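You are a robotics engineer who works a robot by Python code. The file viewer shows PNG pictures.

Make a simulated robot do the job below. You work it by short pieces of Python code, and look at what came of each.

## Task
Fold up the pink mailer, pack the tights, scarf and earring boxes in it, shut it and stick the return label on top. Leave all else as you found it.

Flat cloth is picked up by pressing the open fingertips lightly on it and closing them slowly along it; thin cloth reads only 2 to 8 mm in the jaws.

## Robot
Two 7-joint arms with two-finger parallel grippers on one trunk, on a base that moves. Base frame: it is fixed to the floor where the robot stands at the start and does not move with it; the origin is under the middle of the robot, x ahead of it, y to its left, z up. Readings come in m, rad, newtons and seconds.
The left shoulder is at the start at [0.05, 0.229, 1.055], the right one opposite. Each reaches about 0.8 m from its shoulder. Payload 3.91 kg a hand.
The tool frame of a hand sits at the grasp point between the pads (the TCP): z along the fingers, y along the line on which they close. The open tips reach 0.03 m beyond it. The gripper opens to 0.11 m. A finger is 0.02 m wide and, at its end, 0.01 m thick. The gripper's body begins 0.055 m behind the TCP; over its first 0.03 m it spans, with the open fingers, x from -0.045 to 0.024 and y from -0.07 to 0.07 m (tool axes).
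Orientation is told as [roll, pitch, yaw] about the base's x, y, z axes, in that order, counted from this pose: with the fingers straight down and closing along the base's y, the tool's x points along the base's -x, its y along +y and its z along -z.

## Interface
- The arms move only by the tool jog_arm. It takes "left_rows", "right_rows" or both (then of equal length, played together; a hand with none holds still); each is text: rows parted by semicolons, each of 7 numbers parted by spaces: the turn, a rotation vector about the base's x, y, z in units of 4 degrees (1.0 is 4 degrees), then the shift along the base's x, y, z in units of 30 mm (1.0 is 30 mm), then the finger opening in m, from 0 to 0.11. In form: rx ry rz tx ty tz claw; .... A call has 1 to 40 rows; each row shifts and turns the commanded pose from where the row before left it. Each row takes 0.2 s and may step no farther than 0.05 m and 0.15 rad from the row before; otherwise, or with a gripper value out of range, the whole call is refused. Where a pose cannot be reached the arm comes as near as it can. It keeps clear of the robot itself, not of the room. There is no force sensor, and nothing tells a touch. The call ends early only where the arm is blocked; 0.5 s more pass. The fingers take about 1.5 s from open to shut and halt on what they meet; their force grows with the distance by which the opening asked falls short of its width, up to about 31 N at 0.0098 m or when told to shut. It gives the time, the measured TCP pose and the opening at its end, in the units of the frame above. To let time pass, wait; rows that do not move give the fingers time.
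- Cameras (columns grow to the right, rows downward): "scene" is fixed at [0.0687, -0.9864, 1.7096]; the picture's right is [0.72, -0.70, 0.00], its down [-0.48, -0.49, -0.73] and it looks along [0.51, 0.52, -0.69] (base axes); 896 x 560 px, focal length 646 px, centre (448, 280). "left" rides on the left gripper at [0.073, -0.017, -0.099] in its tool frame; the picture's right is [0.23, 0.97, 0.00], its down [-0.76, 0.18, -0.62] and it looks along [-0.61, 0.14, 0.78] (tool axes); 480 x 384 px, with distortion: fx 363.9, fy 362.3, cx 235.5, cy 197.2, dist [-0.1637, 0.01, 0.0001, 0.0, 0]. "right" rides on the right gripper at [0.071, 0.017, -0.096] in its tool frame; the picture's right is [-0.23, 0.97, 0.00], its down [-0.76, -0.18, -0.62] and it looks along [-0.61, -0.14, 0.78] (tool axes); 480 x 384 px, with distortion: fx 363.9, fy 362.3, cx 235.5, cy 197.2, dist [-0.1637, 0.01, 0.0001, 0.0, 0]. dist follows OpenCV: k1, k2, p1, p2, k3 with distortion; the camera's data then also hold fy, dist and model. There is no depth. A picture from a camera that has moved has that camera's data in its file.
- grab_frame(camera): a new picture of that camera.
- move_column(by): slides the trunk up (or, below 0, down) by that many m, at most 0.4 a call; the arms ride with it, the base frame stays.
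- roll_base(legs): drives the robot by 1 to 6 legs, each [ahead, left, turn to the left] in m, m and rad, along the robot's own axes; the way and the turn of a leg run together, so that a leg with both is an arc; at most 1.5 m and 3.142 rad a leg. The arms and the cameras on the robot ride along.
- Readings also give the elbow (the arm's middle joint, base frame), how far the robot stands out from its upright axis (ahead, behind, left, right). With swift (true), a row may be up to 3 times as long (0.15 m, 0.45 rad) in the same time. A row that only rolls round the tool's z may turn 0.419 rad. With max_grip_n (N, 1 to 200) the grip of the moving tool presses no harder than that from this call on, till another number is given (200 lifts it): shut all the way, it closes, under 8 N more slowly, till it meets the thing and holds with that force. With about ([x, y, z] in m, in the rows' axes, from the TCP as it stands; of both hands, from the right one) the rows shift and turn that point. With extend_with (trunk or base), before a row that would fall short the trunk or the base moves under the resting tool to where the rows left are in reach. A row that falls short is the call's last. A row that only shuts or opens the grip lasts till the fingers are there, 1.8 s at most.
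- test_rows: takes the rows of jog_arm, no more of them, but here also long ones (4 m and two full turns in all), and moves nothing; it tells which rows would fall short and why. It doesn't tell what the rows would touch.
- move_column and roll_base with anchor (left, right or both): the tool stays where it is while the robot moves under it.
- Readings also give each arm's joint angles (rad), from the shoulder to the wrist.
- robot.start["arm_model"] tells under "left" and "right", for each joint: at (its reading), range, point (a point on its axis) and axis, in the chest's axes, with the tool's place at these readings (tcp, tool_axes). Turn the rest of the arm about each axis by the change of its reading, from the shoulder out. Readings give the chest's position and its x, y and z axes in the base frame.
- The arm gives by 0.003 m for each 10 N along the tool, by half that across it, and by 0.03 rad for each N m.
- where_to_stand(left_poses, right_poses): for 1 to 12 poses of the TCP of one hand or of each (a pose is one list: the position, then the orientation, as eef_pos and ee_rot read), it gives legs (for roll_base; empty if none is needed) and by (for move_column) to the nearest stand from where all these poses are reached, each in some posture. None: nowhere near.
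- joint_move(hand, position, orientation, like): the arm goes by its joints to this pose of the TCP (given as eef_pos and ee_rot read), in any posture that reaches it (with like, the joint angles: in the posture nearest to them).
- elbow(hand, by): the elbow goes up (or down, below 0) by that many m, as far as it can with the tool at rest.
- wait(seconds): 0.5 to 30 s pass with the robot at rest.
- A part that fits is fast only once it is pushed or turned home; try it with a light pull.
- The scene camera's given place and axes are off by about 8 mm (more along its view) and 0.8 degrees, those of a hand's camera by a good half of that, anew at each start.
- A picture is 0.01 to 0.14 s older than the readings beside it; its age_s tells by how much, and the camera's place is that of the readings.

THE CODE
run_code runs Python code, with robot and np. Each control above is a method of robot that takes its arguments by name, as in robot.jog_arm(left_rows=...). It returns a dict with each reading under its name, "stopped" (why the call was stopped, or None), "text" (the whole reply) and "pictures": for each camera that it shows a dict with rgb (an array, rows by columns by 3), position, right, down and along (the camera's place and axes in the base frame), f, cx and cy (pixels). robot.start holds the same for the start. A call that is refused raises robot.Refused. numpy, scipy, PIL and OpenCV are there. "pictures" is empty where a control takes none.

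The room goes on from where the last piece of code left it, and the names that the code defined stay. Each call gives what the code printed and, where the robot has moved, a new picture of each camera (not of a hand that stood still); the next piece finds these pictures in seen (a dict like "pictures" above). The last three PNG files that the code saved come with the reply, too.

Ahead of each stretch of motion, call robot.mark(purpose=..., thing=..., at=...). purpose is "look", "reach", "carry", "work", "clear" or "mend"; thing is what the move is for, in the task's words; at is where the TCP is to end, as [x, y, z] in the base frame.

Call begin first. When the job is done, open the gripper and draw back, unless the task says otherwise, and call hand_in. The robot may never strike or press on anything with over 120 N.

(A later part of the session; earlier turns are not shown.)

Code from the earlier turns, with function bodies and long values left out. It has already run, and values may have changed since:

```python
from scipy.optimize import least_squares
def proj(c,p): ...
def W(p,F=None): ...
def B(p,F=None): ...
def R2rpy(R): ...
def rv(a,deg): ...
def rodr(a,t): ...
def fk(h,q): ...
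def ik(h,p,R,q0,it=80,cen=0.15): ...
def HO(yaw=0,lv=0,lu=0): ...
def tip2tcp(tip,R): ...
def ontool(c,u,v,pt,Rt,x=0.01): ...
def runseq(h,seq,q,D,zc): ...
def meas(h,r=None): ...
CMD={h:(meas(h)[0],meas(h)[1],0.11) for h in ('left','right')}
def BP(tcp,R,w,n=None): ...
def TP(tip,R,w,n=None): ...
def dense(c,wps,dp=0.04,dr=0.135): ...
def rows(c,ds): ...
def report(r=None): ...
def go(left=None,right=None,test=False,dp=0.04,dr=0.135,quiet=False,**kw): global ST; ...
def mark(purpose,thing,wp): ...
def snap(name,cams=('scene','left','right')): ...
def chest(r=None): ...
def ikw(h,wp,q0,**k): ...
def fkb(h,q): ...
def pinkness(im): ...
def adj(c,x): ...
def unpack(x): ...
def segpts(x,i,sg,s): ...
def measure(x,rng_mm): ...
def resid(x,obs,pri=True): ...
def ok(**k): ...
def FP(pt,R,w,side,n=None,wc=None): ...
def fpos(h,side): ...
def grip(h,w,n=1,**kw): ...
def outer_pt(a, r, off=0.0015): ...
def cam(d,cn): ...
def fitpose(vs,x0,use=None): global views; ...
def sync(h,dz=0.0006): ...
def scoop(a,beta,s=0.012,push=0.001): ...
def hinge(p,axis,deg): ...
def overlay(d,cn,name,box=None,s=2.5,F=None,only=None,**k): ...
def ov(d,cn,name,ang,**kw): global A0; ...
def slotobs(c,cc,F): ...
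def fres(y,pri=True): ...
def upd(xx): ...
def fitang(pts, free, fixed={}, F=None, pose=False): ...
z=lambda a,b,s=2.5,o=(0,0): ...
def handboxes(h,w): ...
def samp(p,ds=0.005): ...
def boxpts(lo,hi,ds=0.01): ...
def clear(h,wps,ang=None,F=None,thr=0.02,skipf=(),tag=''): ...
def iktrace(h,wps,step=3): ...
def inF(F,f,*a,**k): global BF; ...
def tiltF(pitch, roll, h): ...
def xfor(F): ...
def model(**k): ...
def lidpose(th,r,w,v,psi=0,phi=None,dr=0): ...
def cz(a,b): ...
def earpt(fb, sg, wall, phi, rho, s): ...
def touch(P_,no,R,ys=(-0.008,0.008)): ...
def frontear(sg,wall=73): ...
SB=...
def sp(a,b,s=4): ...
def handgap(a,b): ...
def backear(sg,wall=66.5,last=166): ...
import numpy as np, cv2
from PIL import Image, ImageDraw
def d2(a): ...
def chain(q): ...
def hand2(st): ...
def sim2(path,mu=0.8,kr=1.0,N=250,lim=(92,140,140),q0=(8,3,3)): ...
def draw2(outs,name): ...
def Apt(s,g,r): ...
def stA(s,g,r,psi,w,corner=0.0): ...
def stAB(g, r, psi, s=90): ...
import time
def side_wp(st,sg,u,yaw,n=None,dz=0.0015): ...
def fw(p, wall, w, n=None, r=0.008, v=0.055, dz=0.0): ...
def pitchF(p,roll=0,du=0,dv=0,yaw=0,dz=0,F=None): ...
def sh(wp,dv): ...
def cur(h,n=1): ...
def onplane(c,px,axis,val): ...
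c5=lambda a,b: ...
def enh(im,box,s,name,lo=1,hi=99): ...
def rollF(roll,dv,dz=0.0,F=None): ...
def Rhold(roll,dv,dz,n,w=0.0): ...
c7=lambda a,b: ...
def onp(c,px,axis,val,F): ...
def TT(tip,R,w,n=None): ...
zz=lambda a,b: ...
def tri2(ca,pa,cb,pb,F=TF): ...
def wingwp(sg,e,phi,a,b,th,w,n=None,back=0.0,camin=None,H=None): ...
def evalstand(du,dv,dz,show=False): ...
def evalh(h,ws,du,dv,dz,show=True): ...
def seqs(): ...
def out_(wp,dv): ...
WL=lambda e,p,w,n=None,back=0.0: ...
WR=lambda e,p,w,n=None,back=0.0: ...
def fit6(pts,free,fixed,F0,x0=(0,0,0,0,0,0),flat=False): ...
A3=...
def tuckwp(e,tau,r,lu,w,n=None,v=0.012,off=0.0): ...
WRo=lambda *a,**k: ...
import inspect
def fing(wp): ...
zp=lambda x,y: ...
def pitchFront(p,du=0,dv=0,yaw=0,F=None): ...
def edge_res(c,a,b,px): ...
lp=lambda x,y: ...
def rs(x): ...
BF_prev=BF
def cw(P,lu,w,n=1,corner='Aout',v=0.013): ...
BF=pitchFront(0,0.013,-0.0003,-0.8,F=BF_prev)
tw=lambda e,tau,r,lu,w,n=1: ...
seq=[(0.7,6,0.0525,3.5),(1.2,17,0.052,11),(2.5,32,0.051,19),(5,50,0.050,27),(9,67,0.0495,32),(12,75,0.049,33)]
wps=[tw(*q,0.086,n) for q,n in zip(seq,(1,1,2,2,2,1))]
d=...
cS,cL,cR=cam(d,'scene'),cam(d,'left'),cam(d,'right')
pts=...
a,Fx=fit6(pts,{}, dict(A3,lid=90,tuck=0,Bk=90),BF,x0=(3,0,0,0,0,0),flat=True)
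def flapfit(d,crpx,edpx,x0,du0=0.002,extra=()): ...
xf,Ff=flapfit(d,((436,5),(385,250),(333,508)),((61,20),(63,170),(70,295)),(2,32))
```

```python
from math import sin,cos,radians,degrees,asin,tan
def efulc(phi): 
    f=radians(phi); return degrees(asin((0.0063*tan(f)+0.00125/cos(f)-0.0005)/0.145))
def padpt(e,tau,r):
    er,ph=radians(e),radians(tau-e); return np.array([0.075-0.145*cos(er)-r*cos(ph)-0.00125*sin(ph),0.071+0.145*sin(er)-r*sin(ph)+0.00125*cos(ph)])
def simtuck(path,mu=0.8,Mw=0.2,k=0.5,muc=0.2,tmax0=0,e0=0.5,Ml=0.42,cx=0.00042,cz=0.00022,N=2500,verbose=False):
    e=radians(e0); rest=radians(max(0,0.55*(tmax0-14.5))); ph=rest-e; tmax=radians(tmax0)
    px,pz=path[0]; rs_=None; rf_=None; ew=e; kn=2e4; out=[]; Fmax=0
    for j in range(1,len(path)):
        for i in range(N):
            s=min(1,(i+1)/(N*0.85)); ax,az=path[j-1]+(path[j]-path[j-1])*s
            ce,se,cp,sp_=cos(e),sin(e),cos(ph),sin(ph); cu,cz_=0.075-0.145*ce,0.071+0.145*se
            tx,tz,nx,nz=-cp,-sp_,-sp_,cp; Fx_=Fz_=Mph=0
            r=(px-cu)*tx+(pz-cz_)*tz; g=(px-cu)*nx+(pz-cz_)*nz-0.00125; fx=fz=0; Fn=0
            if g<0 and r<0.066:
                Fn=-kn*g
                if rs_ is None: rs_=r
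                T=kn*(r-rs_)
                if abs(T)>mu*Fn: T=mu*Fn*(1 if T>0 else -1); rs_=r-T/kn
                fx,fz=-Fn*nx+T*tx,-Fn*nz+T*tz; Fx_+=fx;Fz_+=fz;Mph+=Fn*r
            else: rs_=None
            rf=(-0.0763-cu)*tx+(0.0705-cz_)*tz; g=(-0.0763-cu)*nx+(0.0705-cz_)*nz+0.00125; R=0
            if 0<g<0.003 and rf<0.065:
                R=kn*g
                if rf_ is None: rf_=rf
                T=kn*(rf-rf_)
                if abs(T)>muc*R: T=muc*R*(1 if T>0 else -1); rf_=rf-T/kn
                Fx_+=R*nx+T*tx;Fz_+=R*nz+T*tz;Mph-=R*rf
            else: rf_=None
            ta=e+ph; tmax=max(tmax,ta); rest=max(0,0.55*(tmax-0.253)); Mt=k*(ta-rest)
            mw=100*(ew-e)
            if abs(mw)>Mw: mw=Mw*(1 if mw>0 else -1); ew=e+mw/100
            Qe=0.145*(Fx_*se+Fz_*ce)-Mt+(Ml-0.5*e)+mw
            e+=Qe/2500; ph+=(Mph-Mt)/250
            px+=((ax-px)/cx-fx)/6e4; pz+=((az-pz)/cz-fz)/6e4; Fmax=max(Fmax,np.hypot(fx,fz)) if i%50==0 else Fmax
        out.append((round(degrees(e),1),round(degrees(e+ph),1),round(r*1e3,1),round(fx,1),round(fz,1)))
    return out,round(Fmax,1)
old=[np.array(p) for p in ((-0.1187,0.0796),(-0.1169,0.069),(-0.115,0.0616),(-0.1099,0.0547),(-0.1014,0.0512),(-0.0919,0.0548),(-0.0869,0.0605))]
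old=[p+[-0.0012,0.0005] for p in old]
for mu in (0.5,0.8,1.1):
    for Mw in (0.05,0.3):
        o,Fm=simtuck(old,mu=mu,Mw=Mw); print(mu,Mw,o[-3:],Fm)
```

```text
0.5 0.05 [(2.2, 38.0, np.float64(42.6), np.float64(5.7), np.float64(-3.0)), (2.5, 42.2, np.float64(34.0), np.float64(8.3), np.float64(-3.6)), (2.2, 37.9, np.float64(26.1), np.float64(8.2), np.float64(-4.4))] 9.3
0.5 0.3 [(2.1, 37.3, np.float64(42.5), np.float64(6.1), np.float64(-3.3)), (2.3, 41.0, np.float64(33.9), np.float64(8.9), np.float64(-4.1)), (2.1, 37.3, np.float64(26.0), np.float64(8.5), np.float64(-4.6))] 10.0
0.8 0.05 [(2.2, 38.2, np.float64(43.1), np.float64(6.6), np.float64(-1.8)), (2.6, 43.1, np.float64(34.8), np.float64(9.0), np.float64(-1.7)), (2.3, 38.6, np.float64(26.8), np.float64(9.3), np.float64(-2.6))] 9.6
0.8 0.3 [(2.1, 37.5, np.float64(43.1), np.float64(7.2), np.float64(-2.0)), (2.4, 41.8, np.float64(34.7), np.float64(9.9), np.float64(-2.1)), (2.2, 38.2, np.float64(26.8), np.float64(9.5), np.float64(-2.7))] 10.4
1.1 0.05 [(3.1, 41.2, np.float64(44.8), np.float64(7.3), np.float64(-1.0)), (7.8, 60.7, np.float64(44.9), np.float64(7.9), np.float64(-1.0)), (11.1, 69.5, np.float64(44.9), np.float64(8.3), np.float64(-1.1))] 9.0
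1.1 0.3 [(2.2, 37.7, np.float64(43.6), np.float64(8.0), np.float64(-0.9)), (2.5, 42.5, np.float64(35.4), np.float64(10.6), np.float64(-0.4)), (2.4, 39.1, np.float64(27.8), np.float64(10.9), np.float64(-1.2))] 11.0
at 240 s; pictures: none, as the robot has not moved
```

```python
def simv(paths,P,N=1200,tmax0=40):
    # paths (n,m,2); P dict of arrays (n,)
    n,m,_=paths.shape; mu,Mw,k,muc,fu,fz_=[P[q] for q in ('mu','Mw','k','muc','fu','fz')]
    e=np.full(n,0.02); tmax=np.full(n,radians(tmax0)); ph=0.55*(tmax-0.253)-e
    pa=paths+np.stack([P['ou'],P['oz']],1)[:,None]; px,pz=pa[:,0,0].copy(),pa[:,0,1].copy()
    rs_=np.full(n,0.05); rf_=np.full(n,0.006); ew=e.copy(); kn=1.5e4; out=[]; Fmax=np.zeros(n)
    for j in range(1,m):
        for i in range(N):
            s=min(1,(i+1)/(N*0.8)); ax=pa[:,j-1,0]+(pa[:,j,0]-pa[:,j-1,0])*s; az=pa[:,j-1,1]+(pa[:,j,1]-pa[:,j-1,1])*s
            ce,se,cp,sp_=np.cos(e),np.sin(e),np.cos(ph),np.sin(ph); cu,cz_=0.075-0.145*ce,0.071+0.145*se
            a,b=px-cu,pz-cz_; r=-a*cp-b*sp_; Fn=np.maximum(0,-kn*(-a*sp_+b*cp-0.00125))*(r<0.066)
            T=np.clip(kn*(r-rs_),-mu*Fn,mu*Fn); rs_=r-T/kn; fx=Fn*sp_-T*cp; fz=-Fn*cp-T*sp_
            a,b=fu-cu,fz_-cz_; rf=-a*cp-b*sp_; g=-a*sp_+b*cp+0.00125; R=np.maximum(0,kn*g)*(g<0.004)*(rf<0.065)
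            T=np.clip(kn*(rf-rf_),-muc*R,muc*R); rf_=rf-T/kn
            ta=e+ph; tmax=np.maximum(tmax,ta); Mt=k*(ta-0.55*(tmax-0.253))
            mw=np.clip(100*(ew-e),-Mw,Mw); ew=e+mw/100
            e=e+(0.145*((fx-R*sp_-T*cp)*se+(fz+R*cp-T*sp_)*ce)-Mt+(0.42-0.5*e)+mw)/900; ph=ph+(Fn*r-R*rf-Mt)/110
            px=px+((ax-px)/0.00042-fx)/3e4; pz=pz+((az-pz)/0.00022-fz)/3e4
        Fmax=np.maximum(Fmax,np.hypot(fx,fz)); out.append(np.stack([np.degrees(e),np.degrees(e+ph),r*1e3,fx,fz],1))
    return np.array(out),Fmax
rng=np.random.default_rng(0); K=40
P0=dict(mu=rng.uniform(0.55,0.95,K),Mw=rng.uniform(0.05,0.35,K),k=rng.uniform(0.4,0.7,K),muc=rng.uniform(0.1,0.35,K),fu=-0.0763+rng.uniform(0,0.003,K),fz=0.0705-rng.uniform(0,0.0015,K),ou=rng.uniform(-0.002,0.002,K),oz=rng.uniform(-0.0015,0.0015,K))
def mkpath(sq,r=0.051,cu=0.003): 
    return np.array([padpt(1,12,r)+[0,0.002]]+[padpt(e,ph+e,r)+[cu*min(1,ph/55),0] for ph,e in sq])
tail=[(68,20),(66,28),(68,33)]
C={'a':mkpath([(22,0.6),(35,1.4),(48,2.4),(58,3.7),(65,5.5),(69,8),(70,12)]+tail),
   'b':mkpath([(22,0.4),(35,1.0),(48,1.8),(58,2.7),(66,4),(72,6),(74,10)]+[(72,18),(68,27),(68,33)]),
   'c':mkpath([(22,0.4),(35,1.0),(48,1.8),(58,2.7),(66,4),(72,5),(76,7)]+[(76,15),(70,26),(68,33)]),
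   'd':mkpath([(22,0.8),(35,1.8),(48,3),(58,4.8),(64,6.5),(68,10),(69,14)]+tail)}
t0=time.time()
paths=np.concatenate([np.repeat(p[None],K,0) for p in C.values()]); PP={q:np.tile(v,len(C)) for q,v in P0.items()}
o,Fm=simv(paths,PP); print(time.time()-t0)
for i,nm in enumerate(C):
    sl=slice(i*K,(i+1)*K); okk=(o[-1,sl,0]>25)&(o[-1,sl,1]>88)&(o[-1,sl,2]<64)
    print(nm,'success',okk.mean(),'Fmax',np.round(np.percentile(Fm[sl],[10,50,90,100]),1),'final r',np.round(np.percentile(o[-1,sl,2],[0,10,50,90,100]),1))
    print(np.round(np.median(o[:,sl],1),1).tolist())
```

```text
3.4671339988708496
a success 0.85 Fmax [ 8.4 11.8 13.5 14.9] final r [-4.4 -2.3 49.4 51.3 52.3]
[[1.9, 26.9, 50.4, 0.4, -2.7], [1.7, 36.6, 50.2, 4.4, -2.6], [2.1, 48.4, 50.1, 7.6, -1.8], [3.0, 58.8, 49.5, 9.5, -0.7], [4.7, 67.6, 49.2, 10.3, 0.0], [7.2, 74.5, 49.3, 10.4, 0.4], [11.3, 79.6, 49.3, 10.6, -0.1], [19.3, 85.5, 49.3, 9.8, -0.7], [27.4, 91.4, 49.3, 10.1, -1.4], [32.4, 98.4, 49.4, 10.4, -1.8]]
b success 1.0 Fmax [10.1 12.5 15.7 19.9] final r [48.4 49.1 50.  51.9 53.1]
[[1.8, 27.1, 50.4, 0.2, -2.7], [1.5, 37.0, 50.3, 3.9, -3.0], [1.9, 48.9, 50.3, 7.0, -3.2], [2.7, 58.8, 50.3, 9.2, -2.2], [3.6, 66.8, 50.1, 10.9, -1.0], [5.4, 74.3, 49.9, 12.1, 0.0], [9.5, 81.1, 49.9, 11.1, 0.5], [17.6, 88.1, 50.0, 10.4, -0.3], [26.6, 93.0, 50.0, 10.7, -1.3], [32.7, 98.9, 50.0, 11.0, -2.0]]
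c success 1.0 Fmax [11.8 14.7 18.3 22.6] final r [48.4 49.1 50.  51.9 53.1]
[[1.8, 27.1, 50.4, 0.2, -2.7], [1.5, 37.0, 50.3, 3.9, -3.0], [1.9, 48.9, 50.3, 7.0, -3.2], [2.7, 58.8, 50.3, 9.2, -2.2], [3.6, 66.8, 50.1, 10.9, -1.0], [4.4, 72.6, 50.0, 13.0, -0.8], [6.3, 78.2, 49.9, 14.7, 0.4], [14.6, 88.1, 49.9, 11.5, 0.0], [25.7, 94.0, 50.0, 10.8, -1.2], [32.7, 98.9, 50.0, 11.0, -2.0]]
d success 0.725 Fmax [ 8.5 12.  13.5 14.1] final r [-6.7 -2.8 47.1 49.5 51.8]
[[2.0, 26.5, 50.4, 0.7, -2.6], [1.8, 36.1, 50.0, 4.7, -2.3], [2.2, 47.9, 49.4, 7.7, -1.1], [3.2, 57.4, 47.5, 9.6, -0.1], [4.7, 64.8, 47.0, 10.3, 0.2], [8.2, 73.1, 47.0, 10.8, 0.0], [12.2, 78.6, 47.0, 11.1, -0.4], [18.3, 84.0, 47.0, 8.3, -0.9], [26.4, 90.5, 47.1, 8.6, -1.5], [31.4, 97.9, 47.1, 8.9, -1.7]]
at 240 s; pictures: none, as the robot has not moved
```

```python
def lagw(wps):
    ws=[CMD['left'][2]]+[w[2] for w in wps]
    return [(w[0],w[1],ws[i],1) for i,w in enumerate(wps+[wps[-1]])]
devL=np.array([0.0008,0.001,-0.0008])
Lw=[cw((-0.0905,0.0625),25,0.075,1,'Apad'),cw((-0.093,0.0645),17,0.063,1,'Apad'),cw((-0.0945,0.0665),10.5,0.052,1,'Apad')]
Lw+=[cw((-0.0435,0.0742),4.0,w,1,'Bpad') for w in (0.052,0.064,0.076)]
print([np.round(fing(w),4).tolist() for w in Lw])
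Lw=lagw(Lw)
if ok(left=Lw,dr=0.1495):
    mark('mend','tuck flap of the pink mailer',Lw[-1])
    go(left=Lw,dr=0.1495)
    d=snap('tk4')
    enh(d['scene']['rgb'],SB,4,'z.png')
    Image.fromarray(d['left']['rgb']).resize((960,768),Image.BICUBIC).save('l.png')
    Image.fromarray(d['right']['rgb']).resize((960,768),Image.BICUBIC).save('r.png')
```

```text
[[[-0.097, 0.0583], [-0.0897, 0.0617], [-0.0217, 0.0934]], [[-0.0999, 0.0614], [-0.0922, 0.0637], [-0.032, 0.0821]], [[-0.1016, 0.0642], [-0.0937, 0.0657], [-0.0426, 0.0752]], [[-0.1026, 0.0692], [-0.0946, 0.0698], [-0.0427, 0.0734]], [[-0.1145, 0.0684], [-0.1065, 0.0689], [-0.0427, 0.0734]], [[-0.1265, 0.0675], [-0.1185, 0.0681], [-0.0427, 0.0734]]]
7 rows: every row is in reach
left  tcp [-0.083   0.014   0.1011] tip [-0.0808  0.014   0.0712] w 0.0755 dev mm [-0.3 -0.   0.5] deg [-0.  -0.2 -0. ] q [ 1.95  0.04 -2.02  1.41  1.97 -1.21 -0.42]
right tcp [ 0.0848 -0.0437  0.073 ] tip [ 0.0849 -0.0385  0.0435] w 0.1099 dev mm [-2.3 -1.   0.5] deg [-0.  -0.3  0.1] q [ 1.65  0.11 -1.93  0.57 -1.07  1.37  0.45]
t 241.2 chest z 1.0538 stopped None
at 241 s; pictures: scene, left, z.png, l.png, r.png
```

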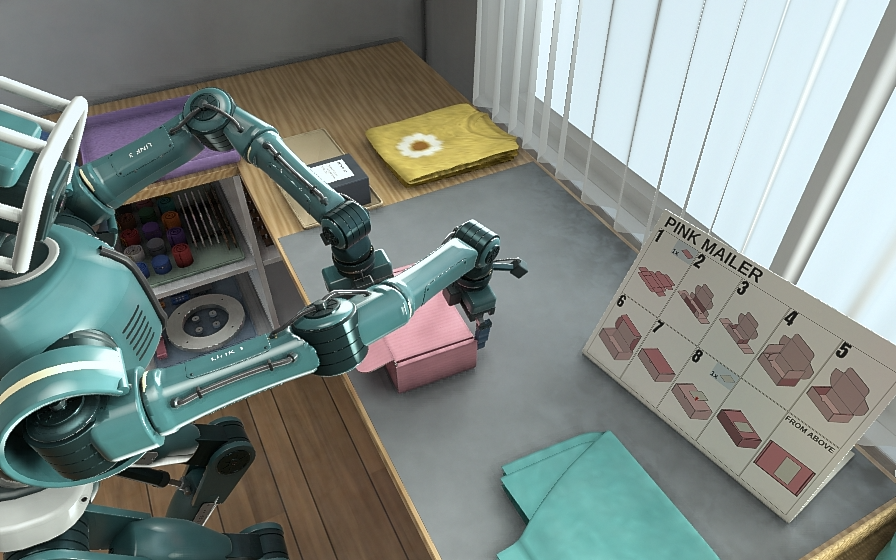

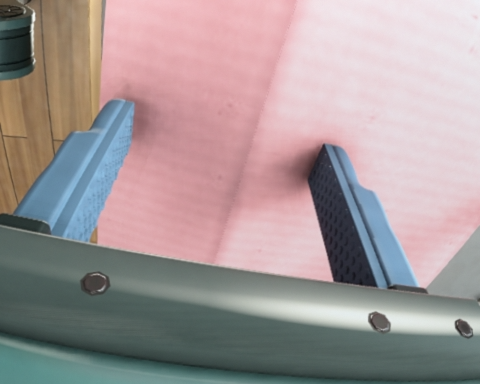

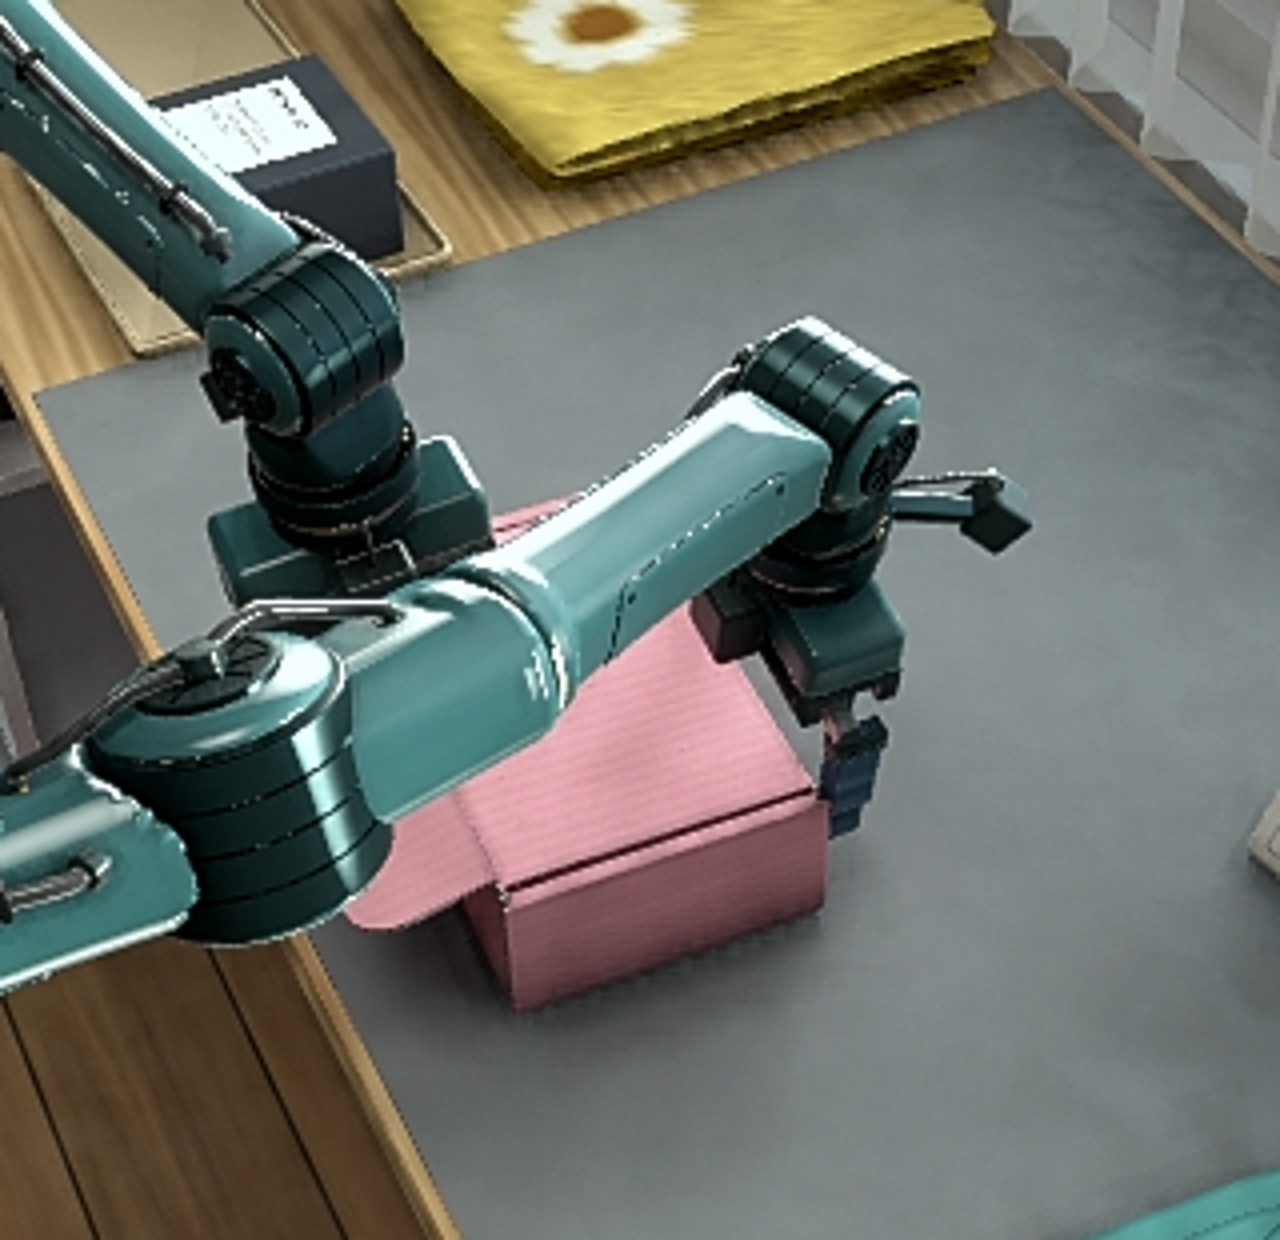

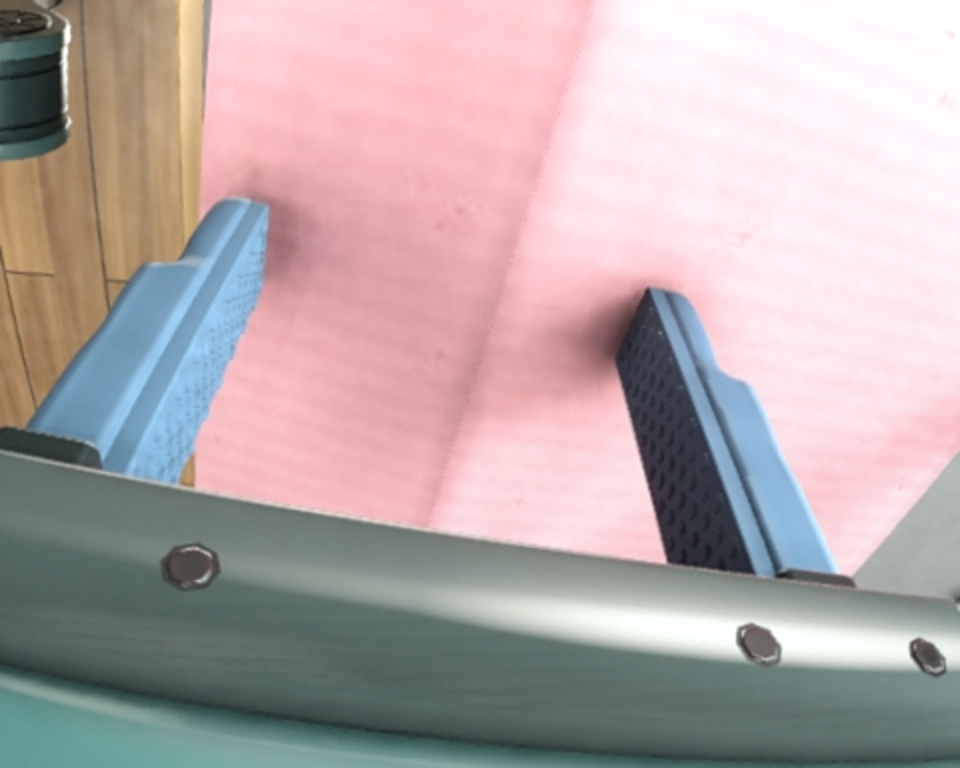

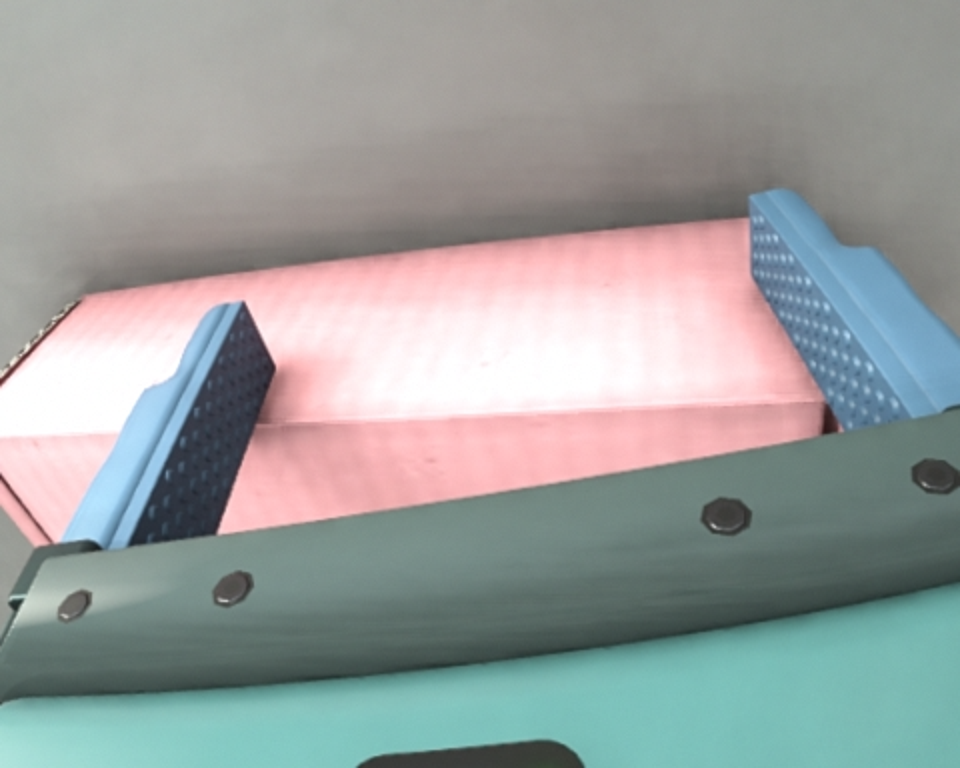

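```python
pts=[(d,'scene','sR',0,zp(514,1011)),(d,'scene','sR',1,zp(508,907)),(d,'scene','sR',2,zp(825,802)),(d,'scene','sR',3,zp(823,905))]
a,Fx=fit6(pts,{}, dict(A3,lid=90,tuck=0,Bk=90),BF,x0=(0,0,0,0,0,0),flat=True)
xf,Ff=flapfit(d,((594,5),(518,250),(432,520)),((211,10),(200,200),(195,480)),(1,12),du0=-0.002)
cL=cam(d,'left');cR=cam(d,'right')
print('crease',[np.round(onp(cL,lp(*p),2,0.074,BF),4).tolist() for p in ((594,5),(518,250),(432,520))])
print('hinge R cam',[np.round(onp(cR,lp(*p),2,0.072,BF),4).tolist() for p in ((20,436),(400,420),(820,402))])
print('bottom R cam',[np.round(onp(cR,lp(*p),2,-0.001,BF),4).tolist() for p in ((86,296),(400,253),(740,218))])
print('A',fpos('left',-1),'B',fpos('left',1))
```

```text
[ 1.7  2.3 -0.   0.   0.  -0.7] {} res [-0.1  0.2 -1.   0.2  0.8 -0.5  0.2 -0. ]
e,tau,du,yaw [ 1.8 16.7 -2.  -0.5] res [-0.3  0.3 -0.1  0.  -0.3  0.4  0.  -0.5]
A pad r 0.0469 off 0.0051 edge [-0.1327  0.0589]
crease [[-0.0708, 0.0744, 0.074], [-0.0709, 0.0272, 0.074], [-0.0718, -0.0539, 0.074]]
hinge R cam [[0.0735, 0.0912, 0.072], [0.0731, -0.0177, 0.072], [0.0723, -0.0997, 0.072]]
bottom R cam [[0.0746, 0.1198, -0.001], [0.0746, 0.0012, -0.001], [0.0746, -0.0934, -0.001]]
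A [-0.1185  0.014   0.0685] B [-0.0432  0.014   0.074 ]
at 241 s; pictures: none, as the robot has not moved
```

```python
src=inspect.getsource(simv).replace('/0.00042',"/P['cx']").replace('def simv','def simv2'); exec(src)
K=60; rng=np.random.default_rng(1)
P0=dict(mu=rng.uniform(0.55,0.95,K),Mw=rng.uniform(0.05,0.35,K),k=rng.uniform(0.45,0.65,K),muc=rng.uniform(0.1,0.35,K),fu=-0.0763+rng.uniform(0,0.003,K),fz=0.0705-rng.uniform(0,0.002,K),ou=0.0015+rng.uniform(-0.0015,0.0015,K),oz=rng.uniform(-0.001,0.0015,K),cx=rng.uniform(0.00055,0.0009,K))
# old path check
old=np.array([(-0.1187,0.0796),(-0.1169,0.069),(-0.115,0.0616),(-0.1099,0.0547),(-0.1014,0.0512),(-0.0919,0.0548),(-0.0869,0.0605)])
o,Fm=simv2(np.repeat(old[None],K,0),P0,tmax0=14.5); print('old',np.round(np.percentile(o[-1],[10,50,90],axis=0),1).tolist())
def mk2(sq,r=0.050,cu=0.006): 
    return np.array([(-0.1185,0.066)]+[padpt(e,ph+e,r)+[-0.0015+(cu+0.0015)*min(1,max(0,ph-18)/42),0] for ph,e in sq])
b=[(22,0.4),(35,1.0),(48,1.8),(58,2.7),(66,4),(72,6),(74,10),(72,18),(68,27),(68,33)]
c=[(22,0.2),(35,0.6),(48,1.2),(58,2.0),(66,3),(72,4.5),(76,7.5),(75,15),(70,26),(68,33)]
C={'b6':mk2(b),'c6':mk2(c),'b4':mk2(b,cu=0.004),'c8':mk2(c,cu=0.008)}
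paths=np.concatenate([np.repeat(p[None],K,0) for p in C.values()]); PP={q:np.tile(v,len(C)) for q,v in P0.items()}
o,Fm=simv2(paths,PP)
for i,nm in enumerate(C):
    sl=slice(i*K,(i+1)*K); okk=(o[-1,sl,0]>25)&(o[-1,sl,1]>88)&(o[-1,sl,2]<64)
    print(nm,'success',okk.mean(),'Fmax',np.round(np.percentile(Fm[sl],[10,50,90,100]),1),'final r',np.round(np.percentile(o[-1,sl,2],[0,10,50,90,100]),1))
    print(np.round(np.median(o[:,sl],1),1).tolist())
print(np.round(C['c6'],4).tolist())
```

```text
old [[0.9, 29.4, 24.3, 8.0, -4.7], [1.6, 34.8, 25.8, 9.1, -3.6], [2.3, 38.9, 27.3, 10.9, -2.5]]
b6 success 1.0 Fmax [11.  13.4 16.6 20.4] final r [47.  48.  49.1 50.3 51.1]
[[1.5, 25.9, 49.6, -0.6, -2.8], [1.5, 36.5, 49.5, 3.4, -3.3], [2.1, 49.8, 49.3, 6.6, -3.9], [2.9, 60.3, 49.2, 9.2, -3.7], [3.9, 67.2, 49.1, 11.6, -2.7], [5.5, 74.2, 49.0, 13.3, -0.7], [9.6, 81.9, 49.0, 11.4, 0.2], [17.9, 89.4, 49.0, 10.0, -0.4], [27.0, 94.1, 49.0, 10.2, -1.3], [33.0, 99.8, 49.1, 10.4, -2.0]]
c6 success 1.0 Fmax [12.2 15.4 17.9 22.5] final r [47.2 48.2 49.5 50.8 51.3]
[[1.4, 26.2, 49.8, -0.6, -2.8], [1.4, 37.4, 49.7, 2.9, -4.1], [2.0, 50.8, 49.7, 6.0, -5.8], [2.6, 60.4, 49.7, 9.1, -6.1], [3.1, 66.5, 49.6, 12.0, -5.3], [4.2, 71.5, 49.4, 14.5, -2.7], [6.9, 78.1, 49.3, 15.0, 0.0], [14.8, 88.0, 49.4, 11.2, -0.1], [26.0, 95.3, 49.5, 10.2, -1.2], [33.1, 100.1, 49.5, 10.4, -1.9]]
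b4 success 1.0 Fmax [10.  12.  15.4 18.8] final r [46.3 48.1 49.4 50.5 51.3]
[[1.5, 25.9, 49.8, -0.6, -2.8], [1.4, 35.9, 49.7, 2.8, -3.6], [2.0, 48.6, 49.6, 5.9, -4.6], [2.7, 58.4, 49.5, 8.5, -4.2], [3.7, 65.5, 49.4, 10.7, -2.7], [5.4, 72.6, 49.3, 11.8, -0.4], [9.6, 80.5, 49.3, 10.1, 0.3], [17.7, 87.2, 49.3, 9.8, -0.4], [26.7, 91.9, 49.3, 10.1, -1.3], [32.8, 97.7, 49.4, 10.3, -1.9]]
c8 success 1.0 Fmax [13.6 16.7 19.5 24.5] final r [47.  48.  49.3 50.4 51.1]
[[1.4, 26.2, 49.6, -0.6, -2.9], [1.5, 37.9, 49.4, 3.5, -3.8], [2.2, 52.1, 49.4, 6.6, -5.0], [2.8, 62.1, 49.4, 9.8, -5.7], [3.3, 68.0, 49.4, 13.0, -4.9], [4.2, 72.8, 49.2, 15.7, -2.4], [6.9, 78.9, 49.1, 16.6, -0.0], [14.8, 88.9, 49.2, 13.0, -0.1], [26.2, 97.4, 49.3, 10.3, -1.2], [33.3, 102.1, 49.3, 10.5, -2.0]]
[[-0.1185, 0.066], [-0.1176, 0.0539], [-0.1101, 0.0449], [-0.1005, 0.0377], [-0.0918, 0.0343], [-0.0853, 0.0334], [-0.0802, 0.0352], [-0.0761, 0.0417], [-0.0732, 0.0606], [-0.0676, 0.088], [-0.0605, 0.1041]]
at 241 s; pictures: none, as the robot has not moved
```

```python
PM=(C['b6']+C['c6'])/2; PM[1,0]+=0.001; PM[2,0]+=0.0005
lus=[None,18.5,29,37.5,44,47,47,46,40,33,30]; es_=[0,1.5,1.5,2,2.8,3.5,5,8.5,16.5,26.5,33]
devL=np.array([0.0008,0.001,-0.0005])
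Lw=[cw(PM[i],lus[i],0.076,n,'Apad') for i,n in zip(range(1,11),(2,2,1,1,1,1,1,1,1,1))]
for w,e in zip(Lw,es_[1:]):
    f=fing(w); print(np.round(f,4).tolist(),'B over lid %.4f'%(f[2][1]-(0.0722+(0.075-f[2][0])*np.tan(np.radians(e)))))
if ok(left=Lw,dr=0.1495):
    mark('work','tuck flap of the pink mailer',Lw[6])
    go(left=Lw[:7],dr=0.1495)
    d=snap('tk5')
    enh(d['scene']['rgb'],SB,4,'z.png')
    Image.fromarray(d['left']['rgb']).resize((960,768),Image.BICUBIC).save('l.png')
```

```text
[[-0.1234, 0.0511], [-0.1158, 0.0537], [-0.0437, 0.0778]] B over lid 0.0025
[[-0.1158, 0.041], [-0.1088, 0.0449], [-0.0424, 0.0817]] B over lid 0.0064
[[-0.106, 0.0331], [-0.0997, 0.038], [-0.0394, 0.0842]] B over lid 0.0080
[[-0.0967, 0.0291], [-0.091, 0.0347], [-0.0363, 0.0875]] B over lid 0.0099
[[-0.0899, 0.0283], [-0.0844, 0.0342], [-0.0326, 0.0898]] B over lid 0.0110
[[-0.0847, 0.0307], [-0.0792, 0.0366], [-0.0274, 0.0922]] B over lid 0.0110
[[-0.0812, 0.0388], [-0.0756, 0.0446], [-0.0228, 0.0993]] B over lid 0.0124
[[-0.0787, 0.059], [-0.0726, 0.0641], [-0.0144, 0.113]] B over lid 0.0143
[[-0.0738, 0.0846], [-0.067, 0.089], [-0.0033, 0.1304]] B over lid 0.0191
[[-0.0666, 0.0996], [-0.0597, 0.1036], [0.0061, 0.1416]] B over lid 0.0247
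12 rows: every row is in reach
left  tcp [-0.0789  0.0125  0.0894] tip [-0.0581  0.0123  0.0679] w 0.0771 dev mm [-8.1 -1.5 -3.3] deg [-0.1  2.  -0.4] q [ 2.13 -0.06 -2.26  1.86  1.09 -0.97  0.52]
right tcp [ 0.0911 -0.046   0.0754] tip [ 0.0917 -0.0408  0.0459] w 0.1099 dev mm [ 4.  -3.4  2.9] deg [ 0.1 -1.1 -1.3] q [ 1.65  0.11 -1.94  0.56 -1.08  1.36  0.46]
t 243.5 chest z 1.0539 stopped None
at 243 s; pictures: scene, right, left, z.png, l.png
```

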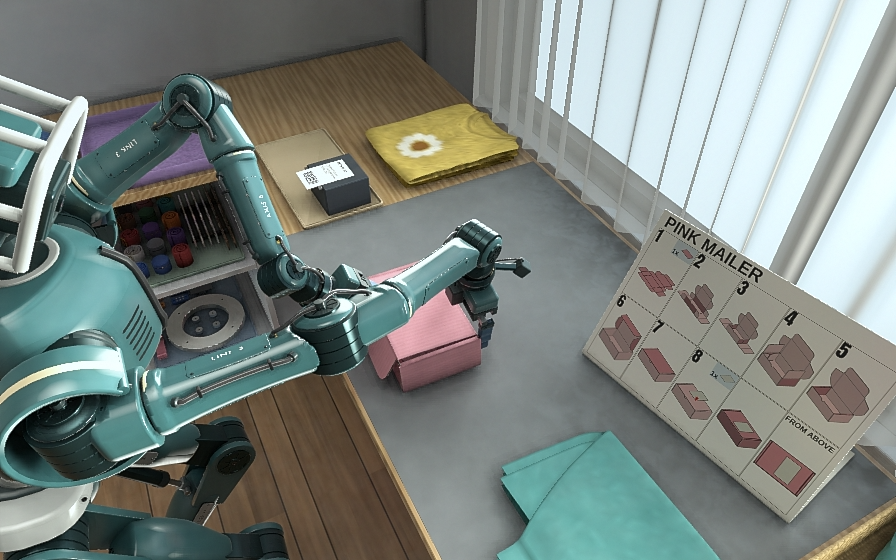

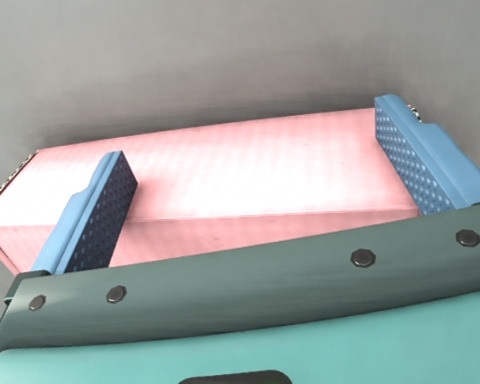

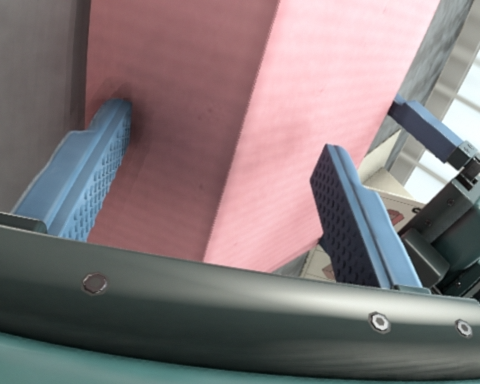

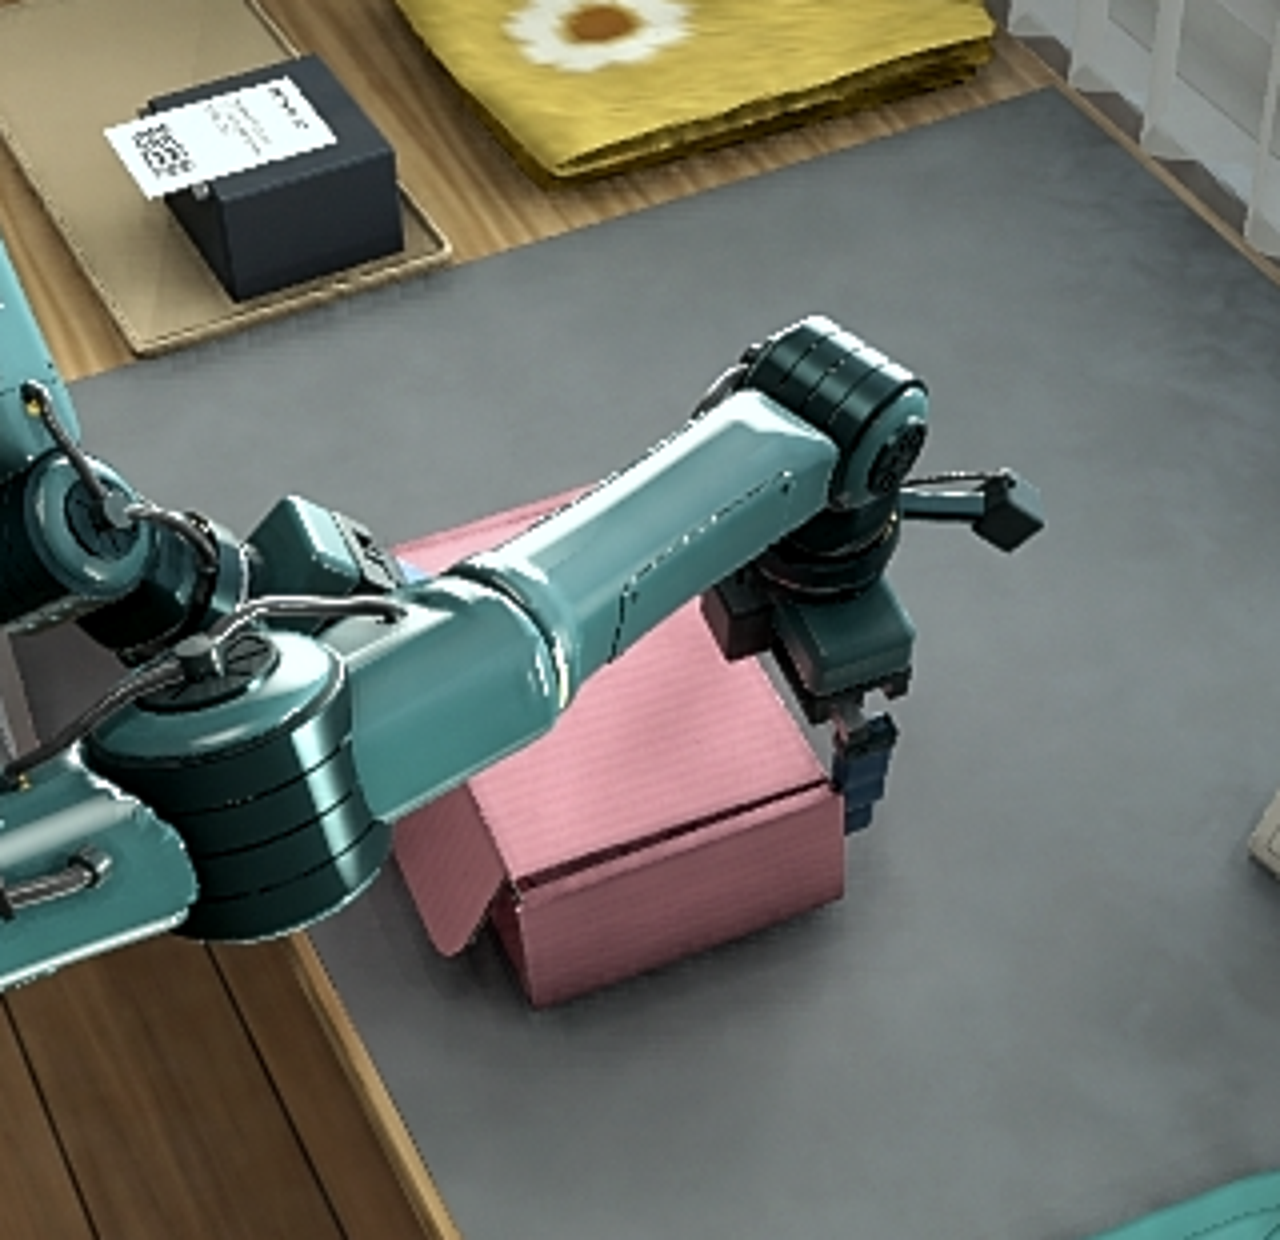

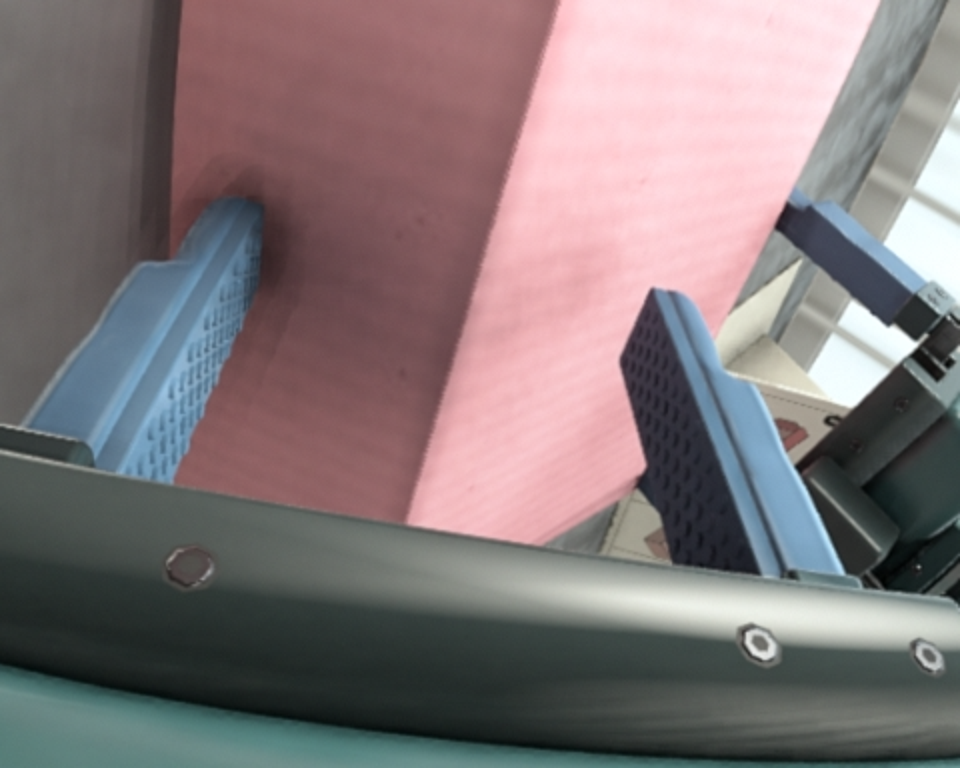

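```python
def fullfit(d,sc,cr=(),ed=(),hgR=(),btR=(),x0=(2,60,6,0,0,0,91),soff=(0.0025,0.001),hgL=()):
    cS,cL,cR=cam(d,'scene'),cam(d,'left'),cam(d,'right')
    def FF(x): return pitchFront(x[5],x[2]/1e3,x[3]/1e3,x[4])
    def AA(x): return dict(A3,lid=180-x[6]-x[0],tuck=x[1],Bk=x[6])
    def rs(x):
        F=FF(x); M=model(**AA(x)); o=[]
        e_,ph=np.radians([x[0],x[1]-x[0]]); n1=np.array([np.sin(e_),0,np.cos(e_)]); n2=np.array([-np.sin(ph),0,np.cos(ph)])
        c_=W(M['tuck'][[0,1]]+0.00125*(n1+n2)/np.linalg.norm(n1+n2),F); e2=W(M['tuck'][[4,5]]+0.00125*n2,F); hg=W(M['lid'][[0,1]]+[0.0009,0,0.0009],F); bt=W(np.array([[0.0759,-0.1,-0.0009],[0.0759,0.1,-0.0009]]),F)
        for px in cr: o.append(0.5*edge_res(cL,c_[0],c_[1],lp(*px)))
        for px in ed: o.append(0.5*edge_res(cL,e2[0],e2[1],lp(*px)))
        for px in hgL: o.append(0.3*edge_res(cL,hg[0],hg[1],lp(*px)))
        for px in hgR: o.append(0.4*edge_res(cR,hg[0],hg[1],np.array(px,float)))
        for px in btR: o.append(0.4*edge_res(cR,bt[0],bt[1],np.array(px,float)))
        for pn,vi,px in sc: o+=list(proj(cS,W(M[pn][vi]+[soff[0],soff[1],0],F))-zp(*px))
        return np.array(o+[(x[6]-91)/1.5,x[5]/3])
    s=least_squares(rs,x0,loss='soft_l1'); x=s.x; print(dict(zip('e tau du dv yaw pitch Bk'.split(),np.round(x,1).tolist())),'res',np.round(s.fun,1))
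    F=FF(x); M=model(**AA(x)); A=B(W(fpos('left',-1)),F); ph=np.radians(x[1]-x[0]); c_=M['tuck'][0][[0,2]]; q=A[[0,2]]-c_
    print('in box: A pad',np.round(A,4),'r %.4f off %.4f'%(q@[-np.cos(ph),-np.sin(ph)],q@[-np.sin(ph),np.cos(ph)]),'crease',np.round(c_,4),'edge',np.round(M['tuck'][4][[0,2]],4))
    return x,F,AA(x)
xf,Ff,Af=fullfit(d,[('sR',0,(533,1007)),('sR',1,(520,902)),('sR',2,(841,794)),('sR',3,(842,896))],cr=((559,5),(486,250),(409,520)),ed=((182,10),(174,130),(170,245)),hgR=((10,226),(200,219),(410,210)),btR=((40,149),(200,126),(370,108)))
ov(d,'scene','z.png',Af,box=SB,s=4,F=Ff); ov(d,'left','l.png',Af,box=(0,0,480,384),s=2,F=Ff)
```

```text
{'e': 2.8, 'tau': 62.5, 'du': 8.5, 'dv': 0.9, 'yaw': -1.2, 'pitch': 2.2, 'Bk': 92.5} res [-0.1 -0.1  0.3 -0.1  0.   0.1 -0.1 -0.1 -0.4 -0.1  0.2  0.2 -0.2  0.2 -0.8  0.9  0.3 -0.7  0.2 -0.2  1.   0.7]
in box: A pad [-0.093   0.0111  0.0418] r 0.0413 off -0.0009 crease [-0.0729  0.078 ] edge [-0.1057  0.0219]
at 243 s; pictures: z.png, l.png
```

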